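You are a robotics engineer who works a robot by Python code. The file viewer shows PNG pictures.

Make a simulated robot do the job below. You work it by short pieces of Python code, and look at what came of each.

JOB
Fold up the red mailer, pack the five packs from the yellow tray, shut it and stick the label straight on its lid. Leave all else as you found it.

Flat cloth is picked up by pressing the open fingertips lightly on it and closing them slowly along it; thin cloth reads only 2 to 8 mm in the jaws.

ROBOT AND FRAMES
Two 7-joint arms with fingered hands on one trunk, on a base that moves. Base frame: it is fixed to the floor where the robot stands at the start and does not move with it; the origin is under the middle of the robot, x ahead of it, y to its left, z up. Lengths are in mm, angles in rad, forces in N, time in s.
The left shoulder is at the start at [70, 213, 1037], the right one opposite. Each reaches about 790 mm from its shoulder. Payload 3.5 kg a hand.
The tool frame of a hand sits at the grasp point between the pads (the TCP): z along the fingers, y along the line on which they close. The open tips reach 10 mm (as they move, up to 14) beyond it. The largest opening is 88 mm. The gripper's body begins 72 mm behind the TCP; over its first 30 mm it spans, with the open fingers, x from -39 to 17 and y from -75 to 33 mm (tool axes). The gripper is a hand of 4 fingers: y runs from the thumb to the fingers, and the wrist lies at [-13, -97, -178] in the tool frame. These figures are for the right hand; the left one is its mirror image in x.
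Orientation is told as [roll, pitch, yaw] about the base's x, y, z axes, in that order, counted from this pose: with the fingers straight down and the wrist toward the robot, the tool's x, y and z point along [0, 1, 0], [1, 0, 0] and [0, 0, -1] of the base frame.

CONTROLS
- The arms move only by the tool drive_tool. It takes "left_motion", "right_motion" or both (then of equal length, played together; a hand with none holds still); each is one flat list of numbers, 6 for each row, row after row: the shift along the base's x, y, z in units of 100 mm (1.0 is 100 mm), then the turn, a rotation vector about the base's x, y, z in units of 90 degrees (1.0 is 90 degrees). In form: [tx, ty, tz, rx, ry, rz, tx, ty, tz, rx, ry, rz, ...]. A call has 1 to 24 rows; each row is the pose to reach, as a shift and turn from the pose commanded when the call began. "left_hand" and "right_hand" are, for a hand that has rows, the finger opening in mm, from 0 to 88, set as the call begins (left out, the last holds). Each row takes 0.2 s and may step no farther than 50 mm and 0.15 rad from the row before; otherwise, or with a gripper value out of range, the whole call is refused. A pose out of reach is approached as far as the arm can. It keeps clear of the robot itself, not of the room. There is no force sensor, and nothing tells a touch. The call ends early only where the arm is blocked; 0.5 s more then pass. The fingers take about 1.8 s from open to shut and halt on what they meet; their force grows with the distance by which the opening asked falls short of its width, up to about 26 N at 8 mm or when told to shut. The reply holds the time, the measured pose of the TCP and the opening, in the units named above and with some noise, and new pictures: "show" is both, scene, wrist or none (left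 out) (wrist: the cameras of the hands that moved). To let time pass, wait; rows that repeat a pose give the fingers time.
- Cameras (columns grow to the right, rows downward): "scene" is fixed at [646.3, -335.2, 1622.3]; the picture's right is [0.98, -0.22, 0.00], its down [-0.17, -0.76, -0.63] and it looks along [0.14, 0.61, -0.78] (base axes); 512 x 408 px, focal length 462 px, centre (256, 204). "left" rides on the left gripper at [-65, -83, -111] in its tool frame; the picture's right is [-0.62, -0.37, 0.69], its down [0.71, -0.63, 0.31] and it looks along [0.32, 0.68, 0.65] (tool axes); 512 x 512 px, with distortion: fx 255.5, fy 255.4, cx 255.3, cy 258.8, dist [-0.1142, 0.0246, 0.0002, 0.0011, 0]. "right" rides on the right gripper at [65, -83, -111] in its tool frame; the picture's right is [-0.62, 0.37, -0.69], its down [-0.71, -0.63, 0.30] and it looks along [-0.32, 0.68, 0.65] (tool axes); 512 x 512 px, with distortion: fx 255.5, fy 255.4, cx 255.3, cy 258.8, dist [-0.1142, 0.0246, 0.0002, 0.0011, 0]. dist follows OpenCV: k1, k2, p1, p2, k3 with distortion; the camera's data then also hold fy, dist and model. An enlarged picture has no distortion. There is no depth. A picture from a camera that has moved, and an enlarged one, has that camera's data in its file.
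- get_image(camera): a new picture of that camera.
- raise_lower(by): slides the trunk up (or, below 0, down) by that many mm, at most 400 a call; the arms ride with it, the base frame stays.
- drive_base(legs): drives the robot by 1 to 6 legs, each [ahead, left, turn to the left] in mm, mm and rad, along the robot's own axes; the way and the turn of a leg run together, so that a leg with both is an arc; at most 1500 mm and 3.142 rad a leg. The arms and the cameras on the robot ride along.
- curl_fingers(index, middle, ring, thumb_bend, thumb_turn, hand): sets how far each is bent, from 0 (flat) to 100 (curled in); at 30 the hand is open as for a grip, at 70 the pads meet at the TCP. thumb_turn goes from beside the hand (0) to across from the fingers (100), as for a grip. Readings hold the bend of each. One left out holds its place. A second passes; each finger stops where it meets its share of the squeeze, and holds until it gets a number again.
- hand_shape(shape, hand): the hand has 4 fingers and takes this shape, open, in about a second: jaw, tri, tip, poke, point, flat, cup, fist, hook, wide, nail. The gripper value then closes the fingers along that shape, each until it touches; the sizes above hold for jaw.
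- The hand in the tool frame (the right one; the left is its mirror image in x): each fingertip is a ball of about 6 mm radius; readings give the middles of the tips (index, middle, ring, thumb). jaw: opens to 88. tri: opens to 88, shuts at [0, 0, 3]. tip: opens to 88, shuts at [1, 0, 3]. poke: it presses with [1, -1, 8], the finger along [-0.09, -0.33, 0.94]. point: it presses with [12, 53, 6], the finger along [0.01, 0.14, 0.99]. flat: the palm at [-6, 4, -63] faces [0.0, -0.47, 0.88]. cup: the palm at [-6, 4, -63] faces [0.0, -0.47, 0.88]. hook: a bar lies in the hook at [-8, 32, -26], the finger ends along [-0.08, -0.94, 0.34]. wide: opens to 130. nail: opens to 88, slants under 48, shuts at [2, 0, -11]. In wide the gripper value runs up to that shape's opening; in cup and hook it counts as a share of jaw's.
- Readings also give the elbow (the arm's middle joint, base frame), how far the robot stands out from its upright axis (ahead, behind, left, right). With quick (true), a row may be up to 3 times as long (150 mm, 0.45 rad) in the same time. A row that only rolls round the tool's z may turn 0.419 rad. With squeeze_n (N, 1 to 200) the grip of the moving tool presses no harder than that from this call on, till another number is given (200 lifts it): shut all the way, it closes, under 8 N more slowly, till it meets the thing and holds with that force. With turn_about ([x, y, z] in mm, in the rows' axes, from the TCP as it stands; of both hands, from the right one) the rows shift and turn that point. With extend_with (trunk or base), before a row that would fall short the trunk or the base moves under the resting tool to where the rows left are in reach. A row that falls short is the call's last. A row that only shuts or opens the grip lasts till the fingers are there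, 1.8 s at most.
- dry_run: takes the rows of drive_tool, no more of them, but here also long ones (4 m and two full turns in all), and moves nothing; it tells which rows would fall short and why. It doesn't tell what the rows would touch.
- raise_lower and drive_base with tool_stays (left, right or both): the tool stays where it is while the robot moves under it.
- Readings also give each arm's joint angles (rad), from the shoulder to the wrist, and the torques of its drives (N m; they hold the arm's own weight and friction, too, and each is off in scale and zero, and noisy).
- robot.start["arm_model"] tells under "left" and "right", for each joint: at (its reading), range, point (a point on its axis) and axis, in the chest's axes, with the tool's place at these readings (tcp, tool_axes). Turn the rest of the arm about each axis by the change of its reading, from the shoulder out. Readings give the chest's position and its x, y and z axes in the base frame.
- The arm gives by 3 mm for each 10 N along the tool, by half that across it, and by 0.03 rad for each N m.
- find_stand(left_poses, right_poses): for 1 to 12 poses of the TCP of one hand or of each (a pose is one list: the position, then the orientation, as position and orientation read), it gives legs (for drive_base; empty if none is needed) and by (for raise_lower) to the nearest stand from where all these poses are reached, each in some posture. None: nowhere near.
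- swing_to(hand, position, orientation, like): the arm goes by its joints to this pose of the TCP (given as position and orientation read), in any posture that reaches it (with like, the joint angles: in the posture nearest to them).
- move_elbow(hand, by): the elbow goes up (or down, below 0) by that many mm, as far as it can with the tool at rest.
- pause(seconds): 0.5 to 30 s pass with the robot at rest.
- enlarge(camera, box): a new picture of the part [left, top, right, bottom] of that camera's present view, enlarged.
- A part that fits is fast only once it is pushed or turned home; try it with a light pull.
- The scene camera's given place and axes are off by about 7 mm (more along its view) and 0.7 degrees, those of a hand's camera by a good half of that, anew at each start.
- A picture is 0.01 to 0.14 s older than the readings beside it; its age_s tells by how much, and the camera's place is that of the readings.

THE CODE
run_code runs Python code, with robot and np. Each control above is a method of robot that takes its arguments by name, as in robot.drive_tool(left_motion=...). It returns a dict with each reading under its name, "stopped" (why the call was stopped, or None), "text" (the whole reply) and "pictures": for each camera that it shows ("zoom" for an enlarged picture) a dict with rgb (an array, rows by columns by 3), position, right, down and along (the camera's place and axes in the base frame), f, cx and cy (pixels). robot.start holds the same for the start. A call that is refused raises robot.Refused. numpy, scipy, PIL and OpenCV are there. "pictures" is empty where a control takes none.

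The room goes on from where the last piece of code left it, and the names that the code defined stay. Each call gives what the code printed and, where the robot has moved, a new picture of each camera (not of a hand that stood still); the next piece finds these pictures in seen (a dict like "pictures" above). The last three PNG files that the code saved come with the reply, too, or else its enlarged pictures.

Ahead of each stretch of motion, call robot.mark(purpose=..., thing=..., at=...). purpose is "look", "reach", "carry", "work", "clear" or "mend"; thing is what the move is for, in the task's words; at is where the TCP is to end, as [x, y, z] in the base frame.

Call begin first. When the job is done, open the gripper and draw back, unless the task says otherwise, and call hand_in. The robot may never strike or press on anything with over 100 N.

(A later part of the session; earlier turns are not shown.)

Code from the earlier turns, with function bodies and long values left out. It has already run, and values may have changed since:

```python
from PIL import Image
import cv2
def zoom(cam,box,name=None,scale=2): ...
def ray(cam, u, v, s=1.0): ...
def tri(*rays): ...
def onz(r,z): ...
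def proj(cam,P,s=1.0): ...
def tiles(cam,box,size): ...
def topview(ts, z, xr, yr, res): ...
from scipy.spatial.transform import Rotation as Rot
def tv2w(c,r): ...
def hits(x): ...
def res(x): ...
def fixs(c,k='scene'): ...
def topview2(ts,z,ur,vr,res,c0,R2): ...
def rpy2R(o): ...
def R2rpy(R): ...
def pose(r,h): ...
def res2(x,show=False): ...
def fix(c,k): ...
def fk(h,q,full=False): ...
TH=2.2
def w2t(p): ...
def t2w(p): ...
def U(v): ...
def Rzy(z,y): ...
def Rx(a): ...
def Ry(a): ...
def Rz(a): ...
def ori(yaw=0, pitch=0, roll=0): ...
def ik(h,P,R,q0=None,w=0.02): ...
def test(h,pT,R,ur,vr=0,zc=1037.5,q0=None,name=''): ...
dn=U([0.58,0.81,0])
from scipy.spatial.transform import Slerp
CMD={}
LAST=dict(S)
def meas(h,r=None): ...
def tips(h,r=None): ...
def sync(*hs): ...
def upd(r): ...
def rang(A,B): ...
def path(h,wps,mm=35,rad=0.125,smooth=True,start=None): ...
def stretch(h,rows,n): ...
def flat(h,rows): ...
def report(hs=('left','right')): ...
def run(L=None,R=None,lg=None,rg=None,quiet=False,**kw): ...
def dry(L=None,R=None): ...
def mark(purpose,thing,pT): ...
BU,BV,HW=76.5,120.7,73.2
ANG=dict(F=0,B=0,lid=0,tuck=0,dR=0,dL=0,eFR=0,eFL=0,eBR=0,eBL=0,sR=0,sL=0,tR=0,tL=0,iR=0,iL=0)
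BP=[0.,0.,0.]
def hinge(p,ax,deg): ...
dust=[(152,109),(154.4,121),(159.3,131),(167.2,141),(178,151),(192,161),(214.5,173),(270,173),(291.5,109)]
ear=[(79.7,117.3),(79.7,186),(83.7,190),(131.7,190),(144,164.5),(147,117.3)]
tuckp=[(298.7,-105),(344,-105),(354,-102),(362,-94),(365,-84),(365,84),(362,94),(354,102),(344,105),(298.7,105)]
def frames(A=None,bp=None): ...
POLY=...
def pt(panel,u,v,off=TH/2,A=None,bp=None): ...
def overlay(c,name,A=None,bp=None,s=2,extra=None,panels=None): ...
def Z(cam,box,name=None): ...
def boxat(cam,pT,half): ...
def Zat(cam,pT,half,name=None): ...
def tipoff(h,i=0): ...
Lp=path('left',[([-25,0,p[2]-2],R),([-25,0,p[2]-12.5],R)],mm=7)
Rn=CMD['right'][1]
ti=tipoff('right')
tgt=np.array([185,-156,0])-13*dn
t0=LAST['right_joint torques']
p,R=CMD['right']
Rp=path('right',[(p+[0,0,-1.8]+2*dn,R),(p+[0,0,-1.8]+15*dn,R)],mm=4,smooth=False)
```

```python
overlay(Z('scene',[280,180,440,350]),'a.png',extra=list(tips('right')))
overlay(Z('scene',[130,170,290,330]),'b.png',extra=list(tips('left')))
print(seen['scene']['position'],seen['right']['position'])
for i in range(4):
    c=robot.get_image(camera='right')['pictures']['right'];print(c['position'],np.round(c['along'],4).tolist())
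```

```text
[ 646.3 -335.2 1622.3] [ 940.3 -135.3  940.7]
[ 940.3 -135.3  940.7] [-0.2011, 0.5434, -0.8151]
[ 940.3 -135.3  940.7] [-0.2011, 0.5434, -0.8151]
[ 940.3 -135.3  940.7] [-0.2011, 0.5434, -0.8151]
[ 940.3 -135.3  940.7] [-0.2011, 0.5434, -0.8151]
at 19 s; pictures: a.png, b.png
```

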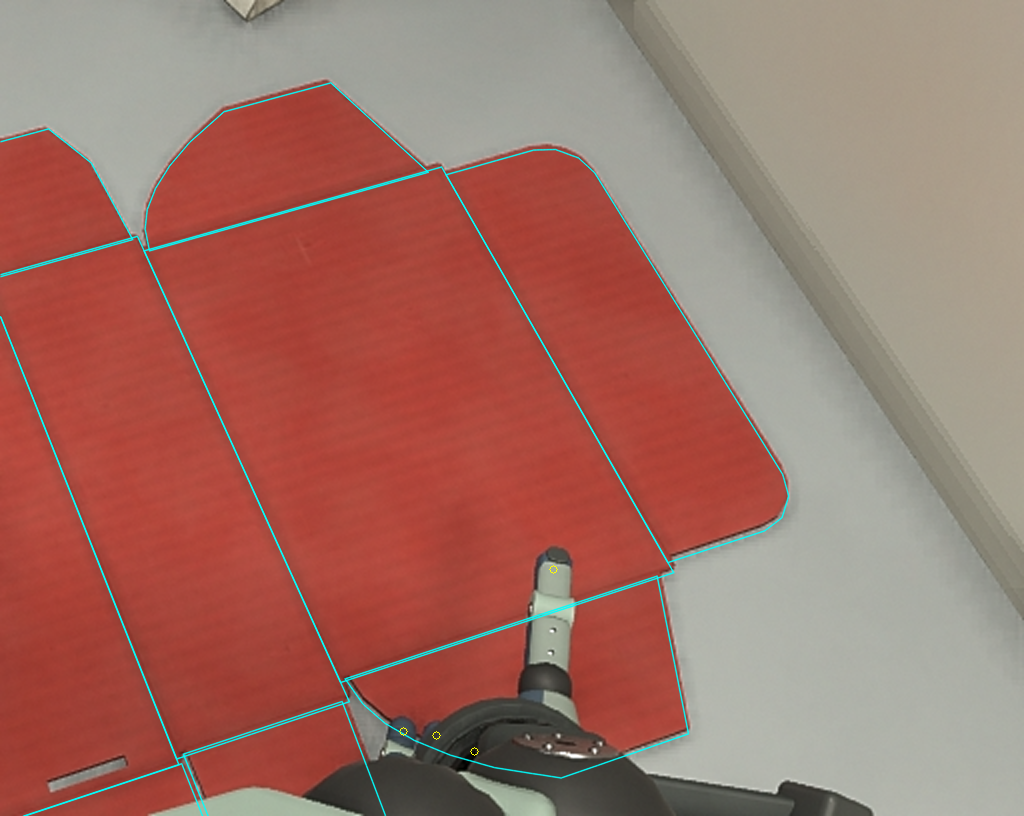

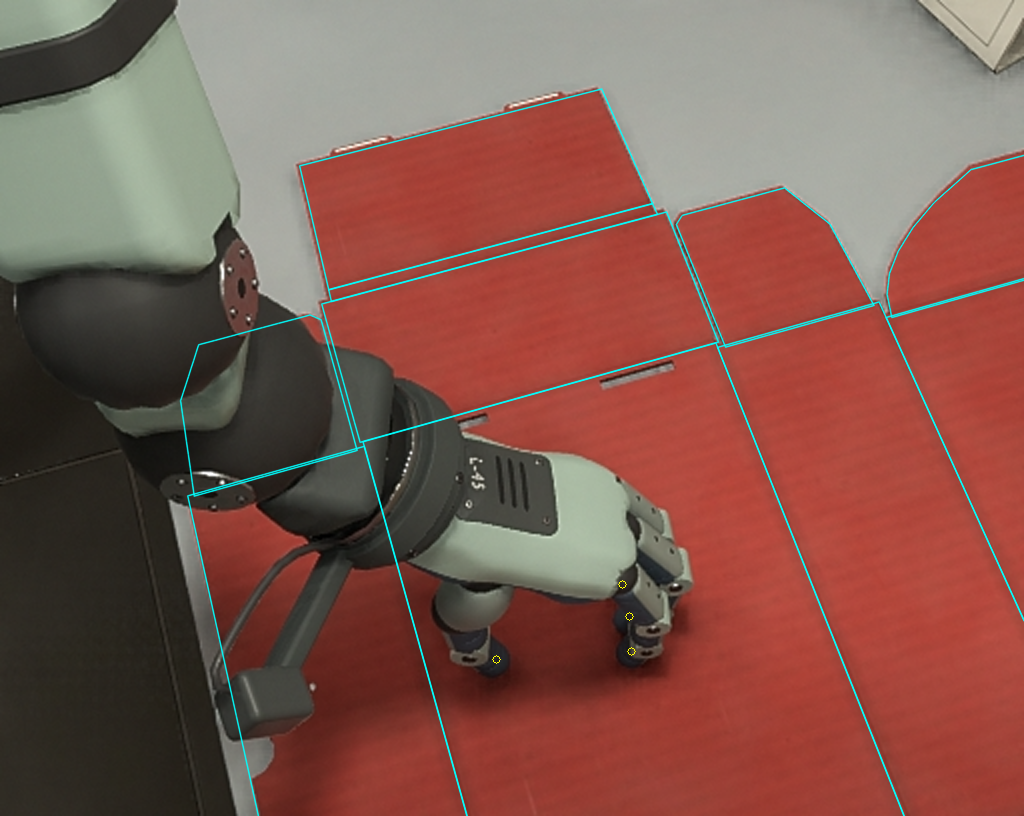

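```python
p,R=CMD['right']
Rp=path('right',[(p+[0,0,2]+1*dn,R),(p+[0,0,9]+2.5*dn,R)],mm=3,smooth=False)
mark('work','red mailer',Rp[-1][0])
run(R=Rp)
print(LAST['right_joint torques'],LAST['right_fingertips'])
Zat('right',tgt+14*dn,43,'a.png')
Zat('left',tgt+14*dn,43,'b.png');
```

```text
right p [ 197.7 -140.1   60.8] err [0.6 0.7 0.1] aerr 0.2 w 88.1 q [1.64, 0.3, 0.68, 0.76, 0.17, -0.79, 1.82]
   tips [[187.3, -151.0, 13.3], [176.4, -142.7, 15.0], [164.0, -137.0, 17.9], [213.8, -128.6, 107.4]] bend [30.0, 30.0, 30.0, 30.0, 97.0]
[17.16, 0.28, 3.53, -3.55, -0.69, 0.08, -0.05] [[4.5, 49.6, 2.4], [-9.3, 49.7, 2.8], [-23.0, 49.6, 0.0], [-0.2, -50.6, 1.3]]
at 20 s; pictures: scene, right, a.png, b.png
```

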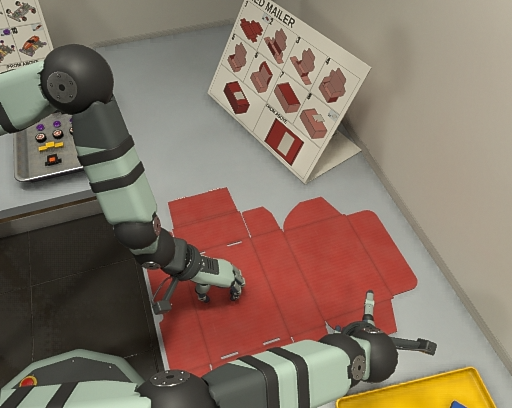

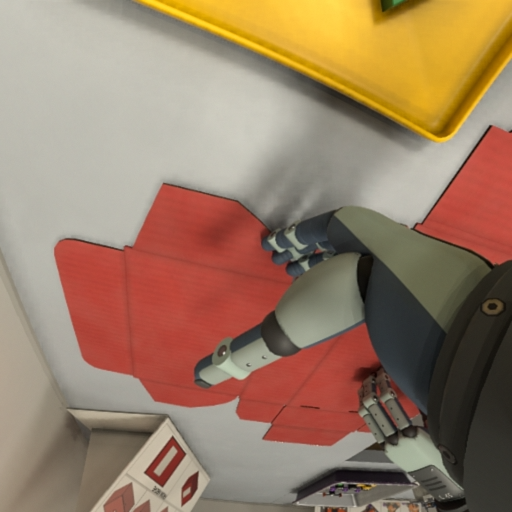

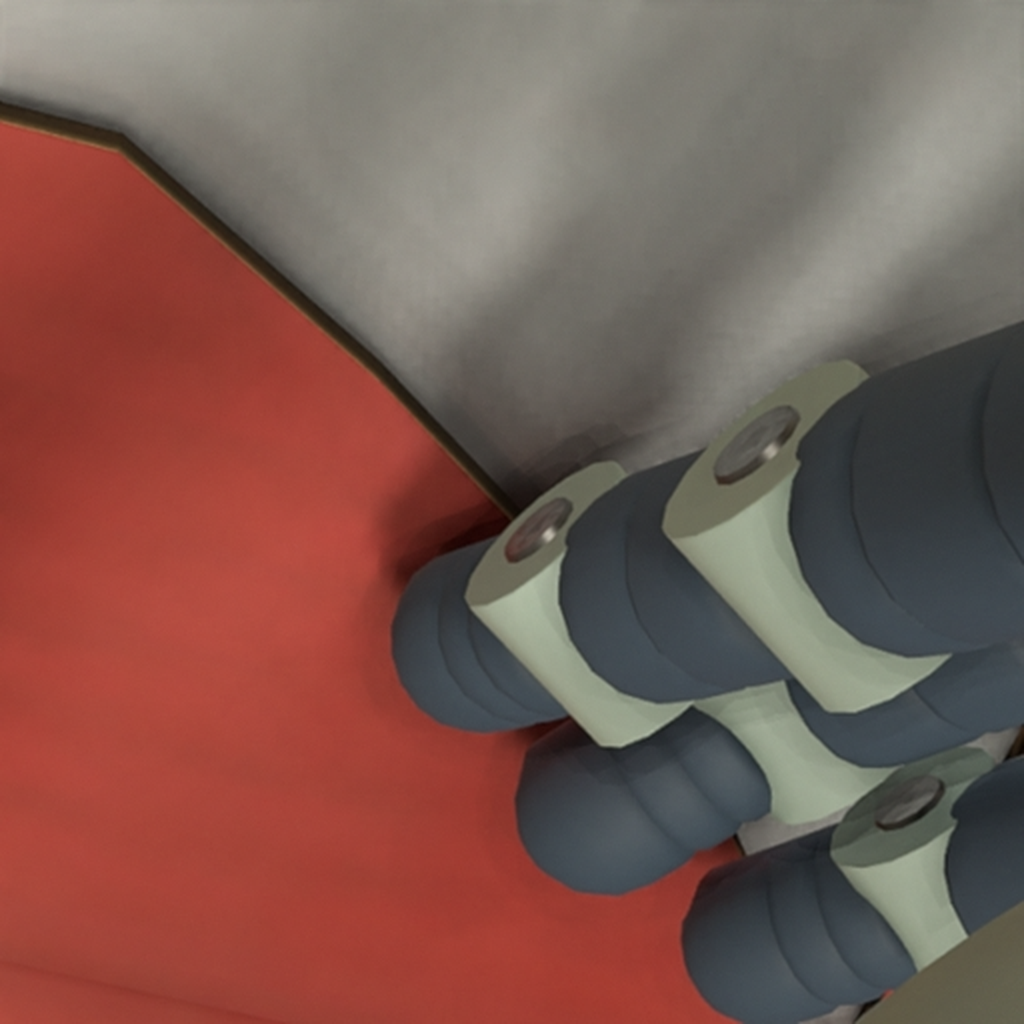

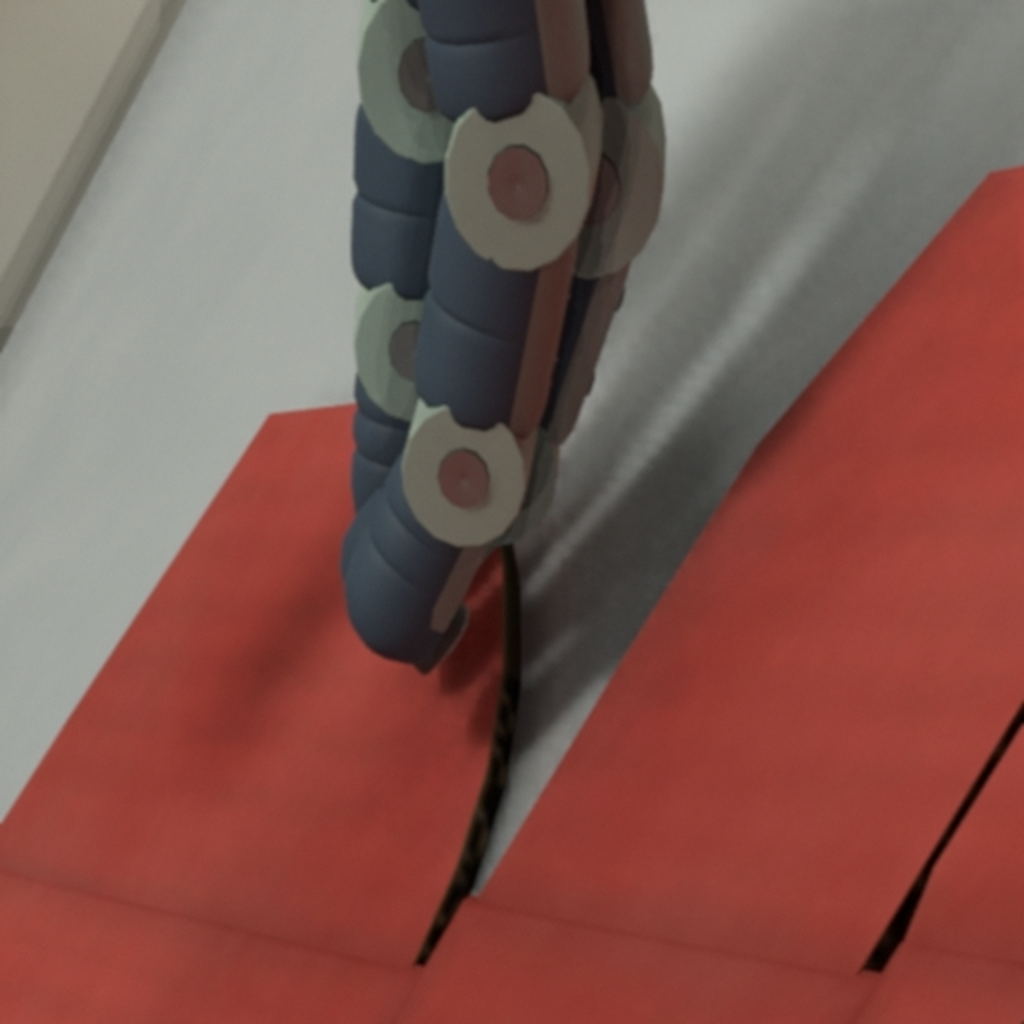

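```python
p,R=CMD['right']
mark('mend','red mailer',p-16*dn+[0,0,3])
run(R=path('right',[(p-16*dn+[0,0,3],R)],mm=10))
r=upd(robot.hand_shape(shape='nail',hand='right'));report(['right']);print(LAST['right_fingertips'])
Zat('right',tips('right')[0],43,'a.png')
Zat('left',tips('right')[0],43,'b.png')
Zat('right',tips('right')[3],43,'c.png');
```

```text
right p [ 186.8 -155.3   63.2] err [-1.1 -1.5 -0.5] aerr 0.2 w 88.1 q [1.68, 0.36, 0.68, 0.87, 0.18, -0.75, 1.8]
   tips [[176.4, -166.2, 15.7], [165.4, -157.9, 17.4], [153.0, -152.2, 20.3], [202.8, -143.8, 109.8]] bend [30.0, 30.0, 30.0, 30.0, 97.0]
right p [ 187.  -155.1   63.5] err [-0.8 -1.3 -0.2] aerr 0.2 w 86.3 q [1.68, 0.36, 0.68, 0.87, 0.18, -0.75, 1.8]
   tips [[173.5, -163.5, 18.2], [163.1, -178.4, 80.3], [149.7, -176.3, 86.7], [203.1, -143.6, 110.1]] bend [31.0, 90.0, 93.0, 33.0, 97.0]
[[0.3, 48.0, 2.0], [-8.1, -3.5, -36.3], [-21.0, -5.7, -43.6], [-0.2, -50.6, 1.3]]
at 22 s; pictures: scene, right, a.png, b.png, c.png
```

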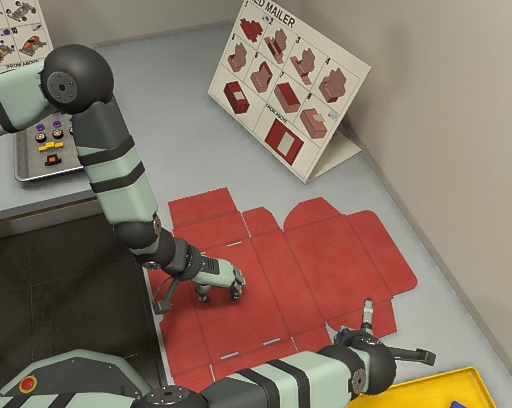

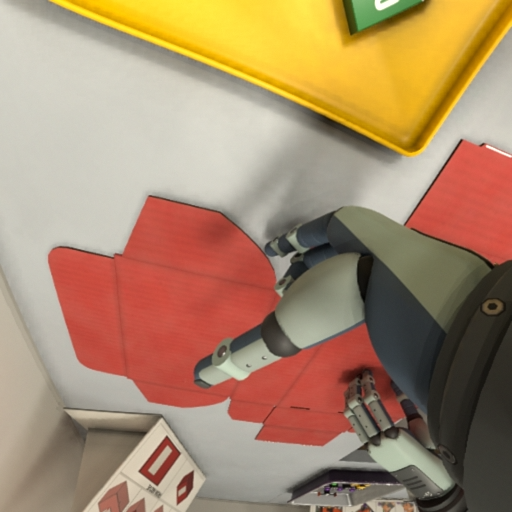

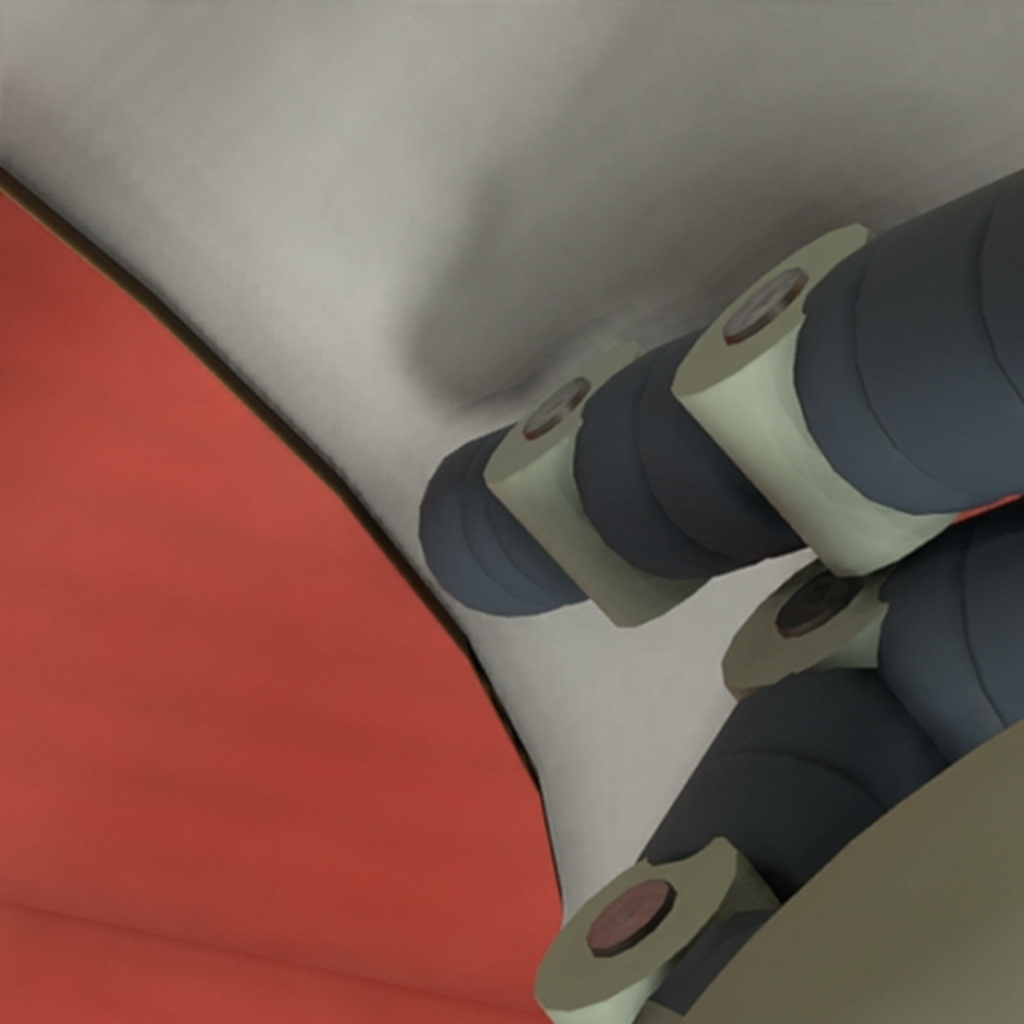

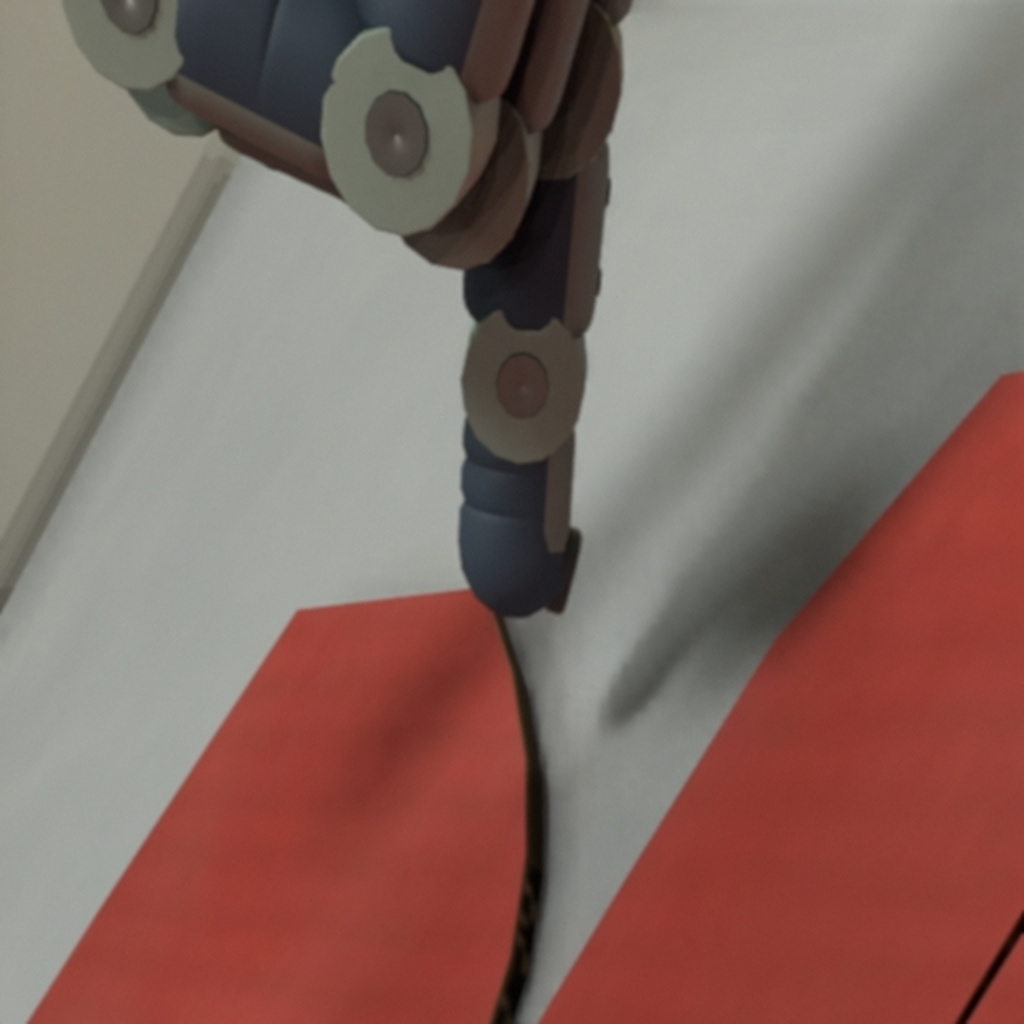

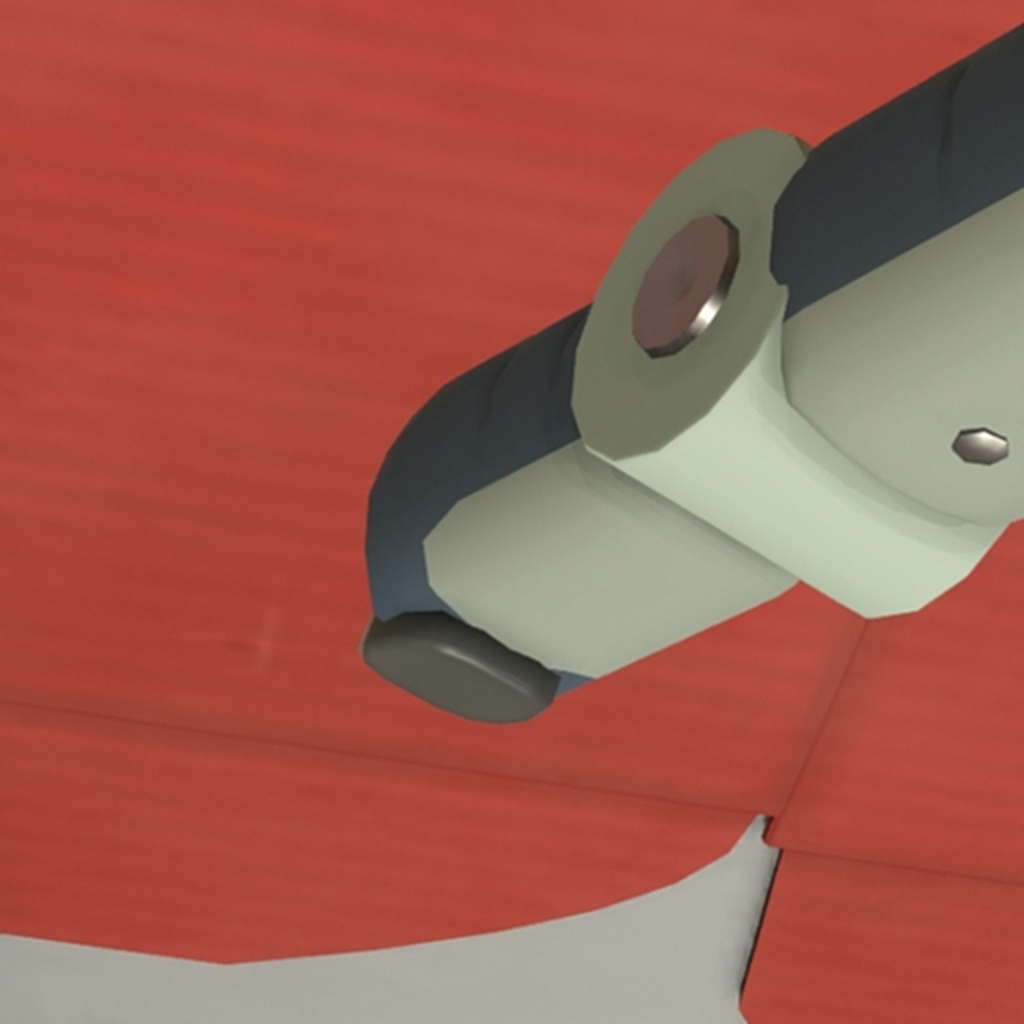

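```python
p,R=CMD['left']
mark('mend','red mailer',[-45,0,8])
run(L=path('left',[([-22,0,18],R)],mm=10)+[(np.array([-19.,0,18]),R)]*2,lg=88,quiet=True)
Lp=path('left',[([-19,0,6.5],R)],mm=5)
run(L=Lp);print(LAST['left_joint torques'])
run(L=path('left',[([-47,0,6.5],R)],mm=10));print(LAST['left_joint torques'])
overlay(Z('scene',[130,170,430,408]),'a.png')
```

```text
left p [-18.4  -0.7  10.7] err [ 0.6 -0.7  4.2] aerr 0.8 w 86.5 q [2.01, -0.21, 0.58, 1.86, 0.57, 0.48, 0.2]
   tips [[27.2, -14.0, 8.4], [33.1, -0.6, 8.7], [34.7, 13.4, 9.9], [-67.8, 8.2, 8.9]] bend [31.0, 30.0, 30.0, 30.0, 97.0]
[10.71, 0.94, 1.61, -1.73, 0.12, -0.2, 0.03]
left p [-46.1  -1.7   8.8] err [ 0.9 -1.7  2.3] aerr 0.9 w 87.2 q [1.99, -0.18, 0.66, 1.95, 0.69, 0.56, 0.26]
   tips [[-0.5, -15.0, 6.6], [9.2, -1.7, 7.0], [7.0, 12.5, 8.1], [-95.5, 7.2, 6.9]] bend [31.0, 27.0, 30.0, 29.0, 97.0]
[9.73, 0.0, 2.77, 0.61, -0.3, -0.93, 0.04]
at 25 s; pictures: scene, left, a.png
```

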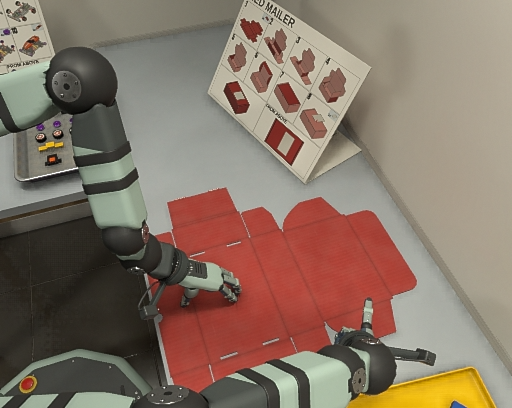

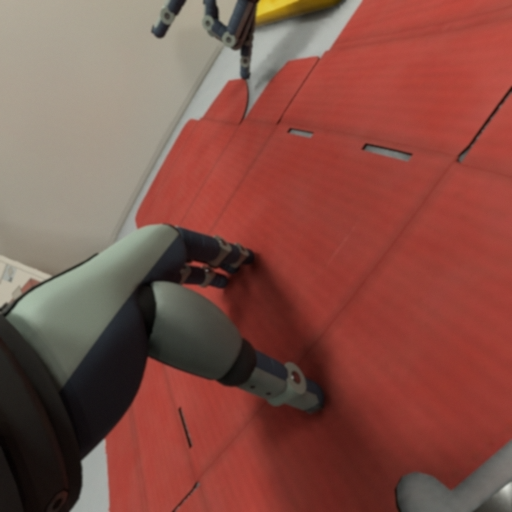

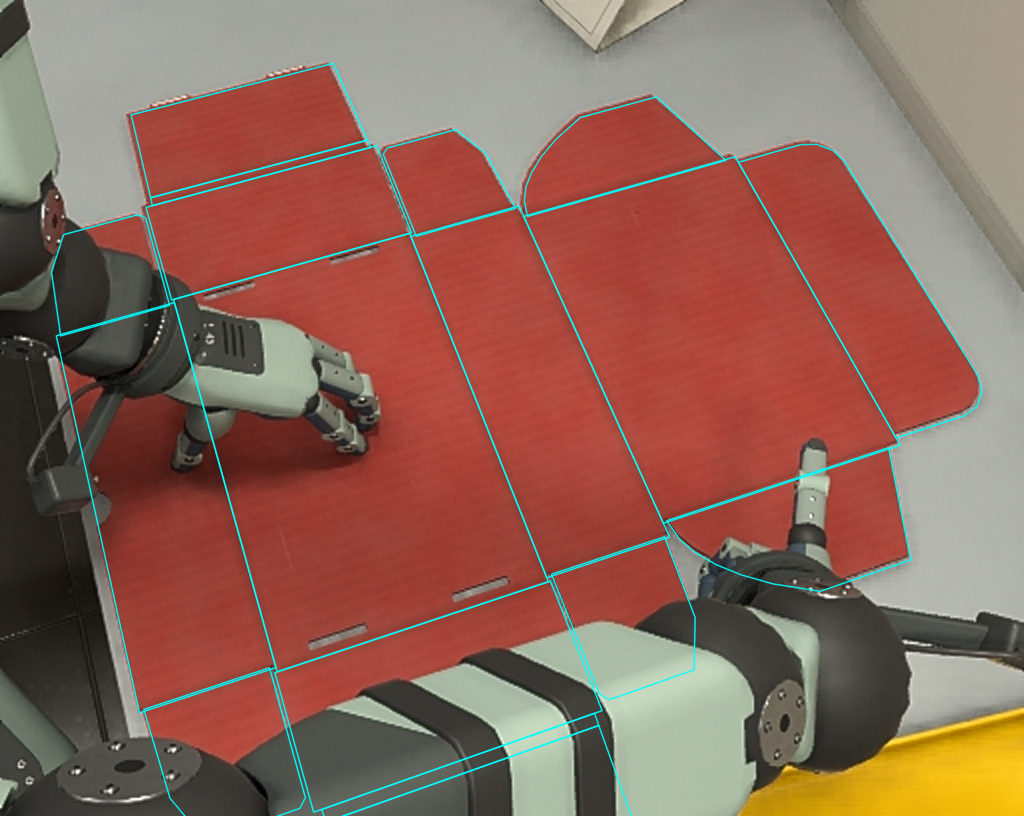

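```python
from matplotlib.path import Path as MP
BODY=np.array([(9,24,-64,9),(-9,26,-64,9),(-27,22,-66,9),(-9,5,-80,22),(-10,-20,-100,26),(5,-38,-65,18),(-13,-50,-118,36),(-13,-72,-147,38),(-13,-97,-178,44),(69,-93,-121,22),(35,-72,-122,10)],float)
BN=['k1','k2','k3','palm','back','tbase','fl1','fl2','wrist','cam','brk']
def spheres(h,p,R,tp=None):
    B=BODY.copy();tp=np.array(LAST[h+'_fingertips'] if tp is None else tp,float)
    if h=='left': B[:,0]*=-1
    L=[];N=list(BN)
    for i,k in enumerate((0,1,2,5)):
        for f,r in ((0.33,8.5),(0.6,8),(0.8,7.5),(1,6)):
            L.append(list(B[k,:3]*(1-f)+tp[i]*f)+[r+(3 if i==3 and f<0.5 else 0)]);N.append('imrt'[i]+str(f))
    B=np.vstack([B,L]);return B[:,:3]@R.T+p,B[:,3],N
def dbox(C,lo,hi): return np.linalg.norm(np.maximum(np.maximum(np.array(lo)-C,C-np.array(hi)),0),axis=1)
def dpanel(C,M,pl):
    Q=(C-M[:3,3])@M[:3,:3];P=np.array(pl,float);ins=MP(P).contains_points(Q[:,:2]);d=np.full(len(C),1e9)
    for a,b in zip(P,np.roll(P,-1,0)):
        t=np.clip((Q[:,:2]-a)@(b-a)/((b-a)@(b-a)),0,1);d=np.minimum(d,np.linalg.norm(Q[:,:2]-a-t[:,None]*(b-a),axis=1))
    d[ins]=0;return np.hypot(d,Q[:,2]-TH/2)-TH/2
OBS={'table':([-157,-520,-30],[430,370,0]),'printer':([-70,-465,0],[50,-336,78]),'tray':([95,-460,0],[350,-250,24]),'card':([120,230,0],[430,620,300]),'bench':([-900,368,-30],[430,900,30])}
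def clear(h,rows,tp=None,A=None,bp=None,lim=12,skip=(),other=None,tpo=None):
    out={}
    for i,(p,R) in enumerate(rows):
        C,r,N=spheres(h,p,R,tp);D={k:dbox(C,*b)-r for k,b in OBS.items()}
        Ai=A[i] if isinstance(A,list) else A;F=frames(Ai,bp)
        for k,pl in POLY.items(): D[k]=dpanel(C,F[k],pl)-r
        if other is not None:
            o=other[i] if isinstance(other,list) else other
            C2,r2,_=spheres('left' if h=='right' else 'right',*o,tpo);D['other']=(np.linalg.norm(C[:,None]-C2[None],axis=2)-r2[None]).min(1)-r
        for k,d in D.items():
            if k in skip: continue
            j=d.argmin()
            if d[j]<lim and d[j]<out.get(k,(1e9,))[0]: out[k]=(round(float(d[j]),1),N[j],i)
    print(h,len(rows),'rows; near:',out)
def jawtips(h,w):
    y=6+w/2;t=np.array([[5,y,2.5],[-9,y,3.2],[-23,y,-0.5],[0,-y-0.5,1.6]]);t[:,0]*=(-1 if h=='left' else 1);return t
BP=[-1,0.5,0.2]
Rk=ori(0,4);tt=np.array([0,-44.5,1.8])
hookL=np.array([82,208,0.]);hookR=np.array([83,-207,0.])
pl_,Rl_=CMD['left'];pr_,Rr_=CMD['right']
Lp=path('left',[(pl_+[8,10,28],Rl_),(hookL+[-10,-25,45]-Rk@tt,Rk),(hookL+[0,0,18]-Rk@tt,Rk)])
Rm=Slerp([0,1],Rot.from_matrix([Rr_,Rk]))
Rp=path('right',[(pr_+[-12,-5,25],Rm(0.15).as_matrix()),([140,-190,85],Rm(0.7).as_matrix()),(hookR+[0,0,18]-Rk@tt,Rk)])
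clear('left',Lp);clear('right',Rp);dry(L=Lp,R=Rp)
```

```text
Traceback (most recent call last):
  File "code28", line 2, in <module>
    from matplotlib.path import Path as MP
ModuleNotFoundError: No module named 'matplotlib'
at 25 s; pictures: none, as the robot has not moved
```

```python
BODY=np.array([(9,24,-64,9),(-9,26,-64,9),(-27,22,-66,9),(-9,5,-80,22),(-10,-20,-100,26),(5,-38,-65,18),(-13,-50,-118,36),(-13,-72,-147,38),(-13,-97,-178,44),(69,-93,-121,22),(35,-72,-122,10)],float)
BN=['k1','k2','k3','palm','back','tbase','fl1','fl2','wrist','cam','brk']
def spheres(h,p,R,tp=None):
    B=BODY.copy();tp=np.array(LAST[h+'_fingertips'] if tp is None else tp,float)
    if h=='left': B[:,0]*=-1
    L=[];N=list(BN)
    for i,k in enumerate((0,1,2,5)):
        for f,r in ((0.33,8.5),(0.6,8),(0.8,7.5),(1,6)):
            L.append(list(B[k,:3]*(1-f)+tp[i]*f)+[r+(3 if i==3 and f<0.5 else 0)]);N.append('imrt'[i]+str(f))
    B=np.vstack([B,L]);return B[:,:3]@R.T+p,B[:,3],N
def dbox(C,lo,hi): return np.linalg.norm(np.maximum(np.maximum(np.array(lo)-C,C-np.array(hi)),0),axis=1)
def dpanel(C,M,pl):
    Q=(C-M[:3,3])@M[:3,:3];P=np.array(pl,float);d=np.full(len(C),1e9);cr=[]
    for a,b in zip(P,np.roll(P,-1,0)):
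        w=Q[:,:2]-a;e=b-a;cr.append(e[0]*w[:,1]-e[1]*w[:,0])
        t=np.clip(w@e/(e@e),0,1);d=np.minimum(d,np.linalg.norm(w-t[:,None]*e,axis=1))
    cr=np.array(cr);d[(cr>=0).all(0)|(cr<=0).all(0)]=0;return np.hypot(d,Q[:,2]-TH/2)-TH/2
OBS={'table':([-157,-520,-30],[430,370,0]),'printer':([-70,-465,0],[50,-336,78]),'tray':([95,-460,0],[350,-250,24]),'card':([230,229,0],[430,620,300]),'bench':([-900,368,-30],[430,900,30])}
def clear(h,rows,tp=None,A=None,bp=None,lim=12,skip=(),other=None,tpo=None):
    out={}
    for i,(p,R) in enumerate(rows):
        C,r,N=spheres(h,p,R,tp);D={k:dbox(C,*b)-r for k,b in OBS.items()}
        Ai=A[i] if isinstance(A,list) else A;F=frames(Ai,bp)
        for k,pl in POLY.items(): D[k]=dpanel(C,F[k],pl)-r
        if other is not None:
            o=other[min(len(other)-1,int(round((i+1)*len(other)/len(rows)))-1)] if isinstance(other,list) else other
            C2,r2,_=spheres('left' if h=='right' else 'right',*o,tpo);D['other']=(np.linalg.norm(C[:,None]-C2[None],axis=2)-r2[None]).min(1)-r
        for k,d in D.items():
            if k in skip: continue
            j=d.argmin()
            if d[j]<lim and d[j]<out.get(k,(1e9,))[0]: out[k]=(round(float(d[j]),1),N[j],i)
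    print(h,len(rows),'rows; near:',out)
def jawtips(h,w):
    y=6+w/2;t=np.array([[5,y,2.5],[-9,y,3.2],[-23,y,-0.5],[0,-y-0.5,1.6]]);t[:,0]*=(-1 if h=='left' else 1);return t
BP=[-1,0.5,0.2]
Rk=ori(0,4);tt=np.array([0,-44.5,1.8])
hookL=np.array([84,208,0.]);hookR=np.array([85,-207,0.])
pl_,Rl_=CMD['left'];pr_,Rr_=CMD['right']
Lp=path('left',[(pl_+[8,10,28],Rl_),(hookL+[-10,-25,45]-Rk@tt,Rk),(hookL+[0,0,18]-Rk@tt,Rk)])
Rm=Slerp([0,1],Rot.from_matrix([Rr_,Rk]))
Rp=path('right',[(pr_+[-12,-5,25],Rm(0.15).as_matrix()),([140,-190,85],Rm(0.7).as_matrix()),(hookR+[0,0,18]-Rk@tt,Rk)])
clear('left',Lp);clear('right',Rp);dry(L=Lp,R=Rp)
```

```text
left 9 rows; near: {'iL': (11.5, 't1', 8)}
right 20 rows; near: {'iR': (11.0, 't1', 19)}
20 rows: every row is in reach
left fingertips at the last pose, as now bent (base frame): [[847.0, 311.0, 804.0], [852.0, 327.0, 805.0], [846.0, 339.0, 807.0], [750.0, 305.0, 799.0]]
right fingertips at the last pose, as now bent (base frame): [[895.0, -95.0, 806.0], [842.0, -109.0, 843.0], [840.0, -123.0, 850.0], [798.0, -106.0, 800.0]]
at 25 s; pictures: scene
```

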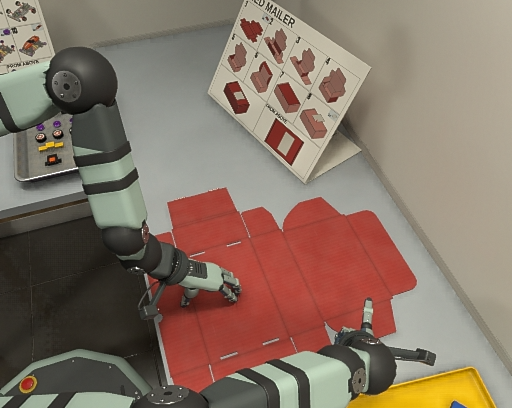

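```python
mark('mend','red mailer',Rp[-1][0])
run(L=Lp,R=Rp,lg=76,rg=76)
print(LAST['left_fingertips'],LAST['right_fingertips'])
overlay(Zat('left',hookL,60),'a.png',extra=list(tips('left'))+[hookL])
overlay(Zat('right',hookR,60),'b.png',extra=list(tips('right'))+[hookR])
```

```text
left p [127.7 207.8  23.2] err [-0.5 -0.2  0.3] aerr 0.5 w 77.2 q [1.95, 0.26, 0.31, 1.51, 0.22, 0.27, -0.3]
   tips [[169.0, 203.1, 21.1], [172.4, 216.7, 24.0], [172.8, 229.8, 26.3], [83.3, 207.5, 17.4]] bend [35.0, 36.0, 35.0, 36.0, 98.0]
right p [ 128.3 -208.    24.3] err [-0.9 -1.   1.4] aerr 0.1 w 76.3 q [1.98, -0.14, -0.2, 1.51, -0.16, 0.26, 0.15]
   tips [[173.0, -207.1, 23.5], [122.6, -216.2, 63.3], [118.4, -228.7, 71.3], [84.1, -207.9, 20.0]] bend [34.0, 93.0, 95.0, 37.0, 98.0]
[[-4.5, 41.0, 5.2], [9.2, 44.6, 2.6], [22.3, 45.1, 0.3], [-0.4, -44.7, 2.4]] [[0.9, 44.5, 4.0], [-8.2, -2.9, -39.3], [-20.7, -6.5, -47.6], [0.1, -44.4, 1.1]]
at 30 s; pictures: scene, right, left, a.png, b.png
```

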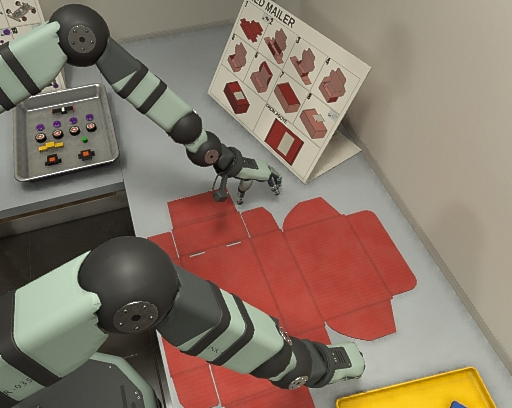

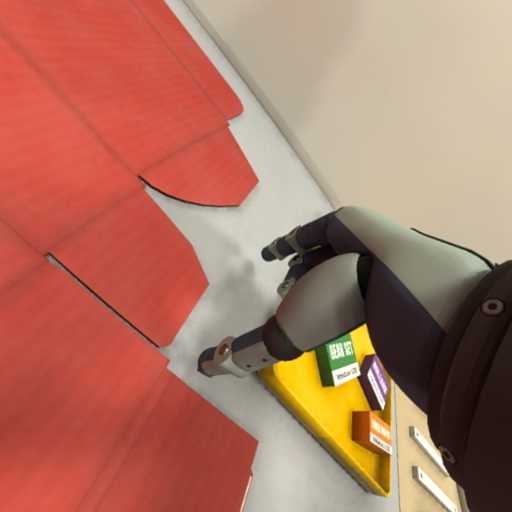

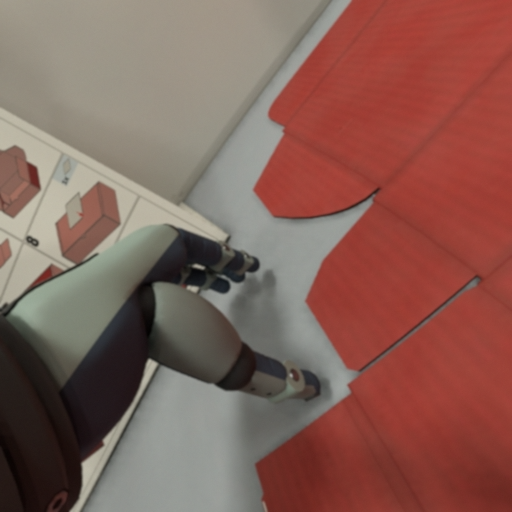

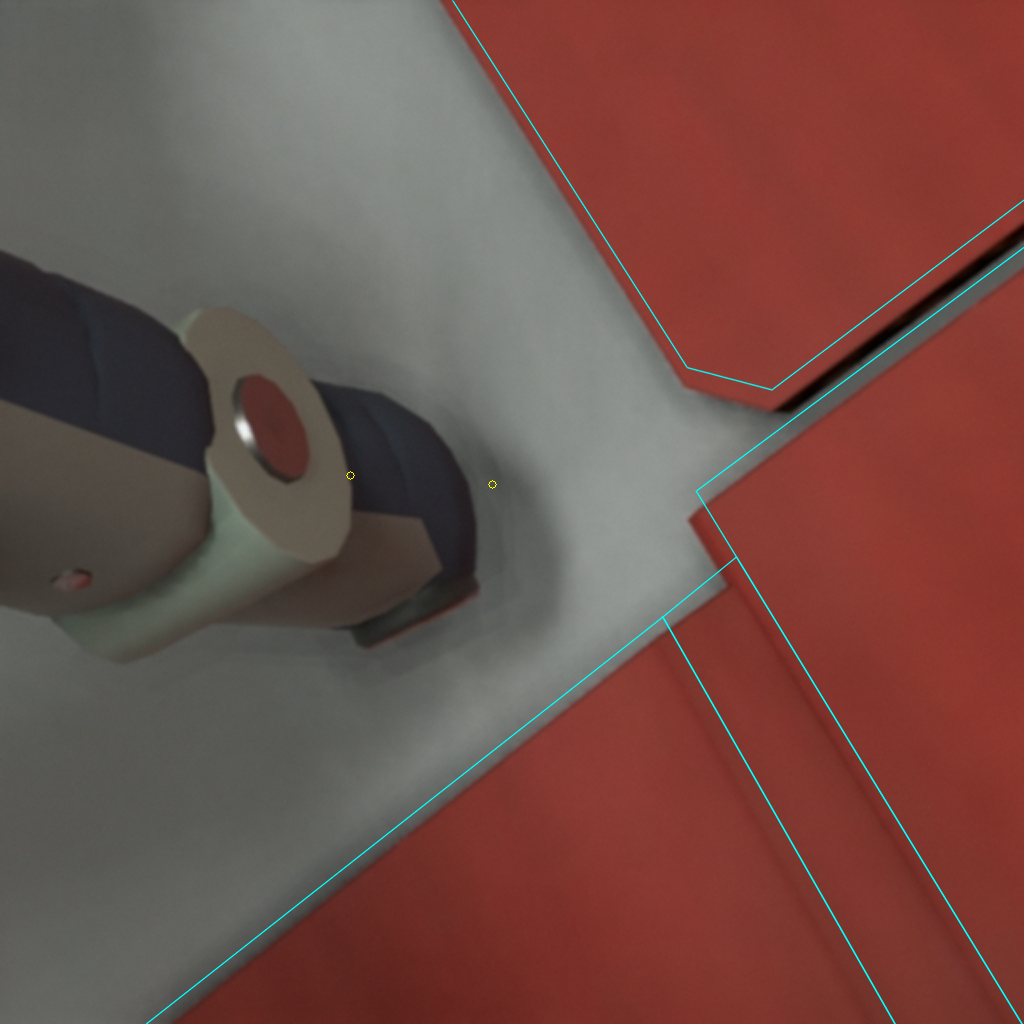

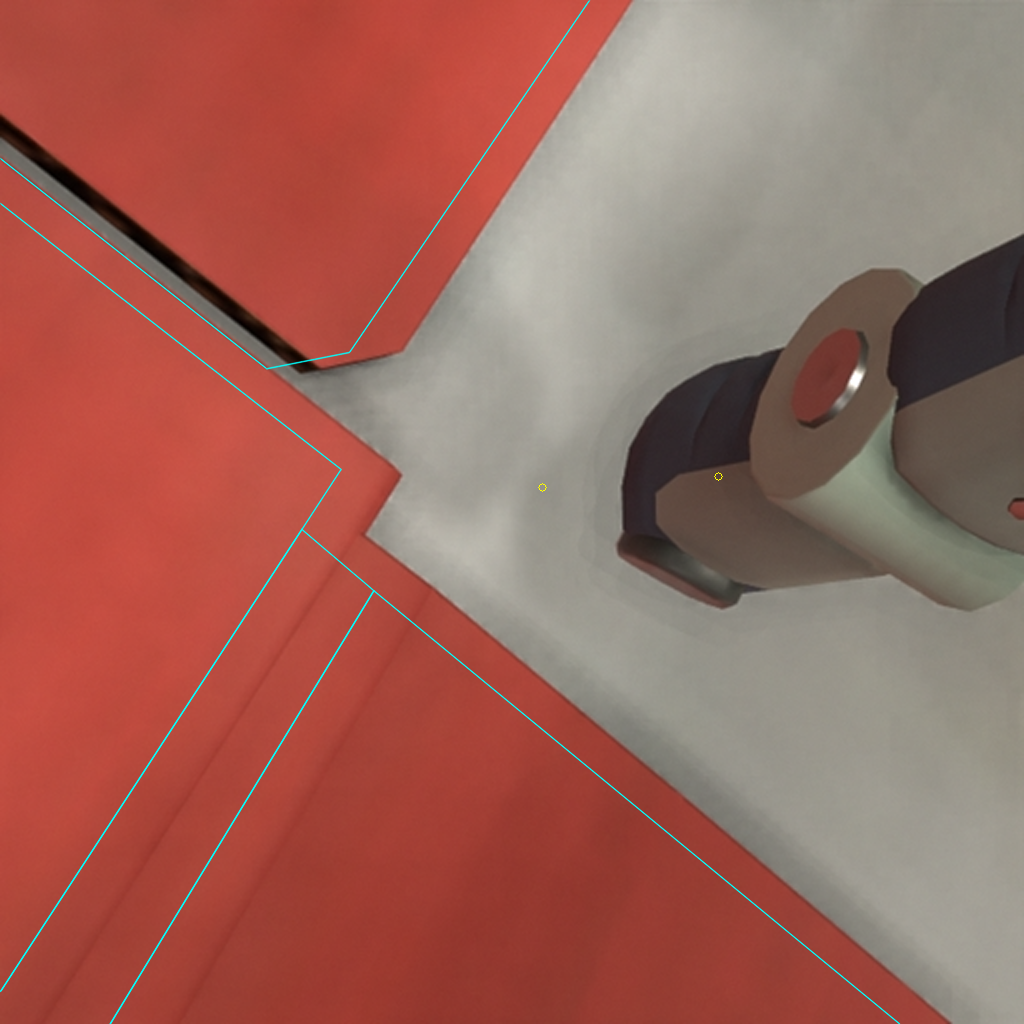

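```python
def shift_rows(h,ds,mm,smooth=False,start=None):
    p,R=start or CMD[h];return path(h,[(p+np.array(d,float),R) for d in ds],mm=mm,smooth=smooth,start=start)
dl=4.3-tips('left')[3][2];dr=4.3-tips('right')[3][2]
Lp=shift_rows('left',[[0,1,dl*0.7]],15)+shift_rows('left',[[0,1,dl]],30);Rp=shift_rows('right',[[0,-4,dr*0.7]],15)+shift_rows('right',[[0,-4,dr]],30)
for d in (4,9,16,28,44,62,80,96,110,118,121):
    Lp.append((CMD['left'][0]+[-d,1,dl],CMD['left'][1]));Rp.append((CMD['right'][0]+[-d,-4,dr],CMD['right'][1]))
Lp.insert(2,Lp[1]);Rp.insert(2,Rp[1])
mark('carry','red mailer',Rp[-1][0])
run(L=Lp,R=Rp)
BP=[-116,0,0.2]
overlay(Z('scene',[60,170,360,408]),'a.png')
```

```text
left p [  7.5 206.9  10.4] err [ 0.2 -2.1  0.6] aerr 0.3 w 78.4 q [2.05, 0.36, 0.26, 2.02, 0.22, 0.66, -0.28]
   tips [[48.7, 201.5, 8.7], [52.2, 215.9, 11.0], [52.6, 229.0, 13.3], [-36.8, 207.6, 4.7]] bend [35.0, 36.0, 35.0, 35.0, 98.0]
right p [   9.9 -211.6   10. ] err [ 1.6 -0.6  2.8] aerr 0.1 w 77.1 q [2.07, -0.16, -0.18, 2.0, -0.18, 0.64, 0.08]
   tips [[54.6, -210.7, 9.1], [4.3, -219.8, 49.0], [0.1, -232.3, 57.0], [-35.8, -211.7, 4.0]] bend [34.0, 93.0, 95.0, 36.0, 98.0]
at 34 s; pictures: scene, right, left, a.png
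```

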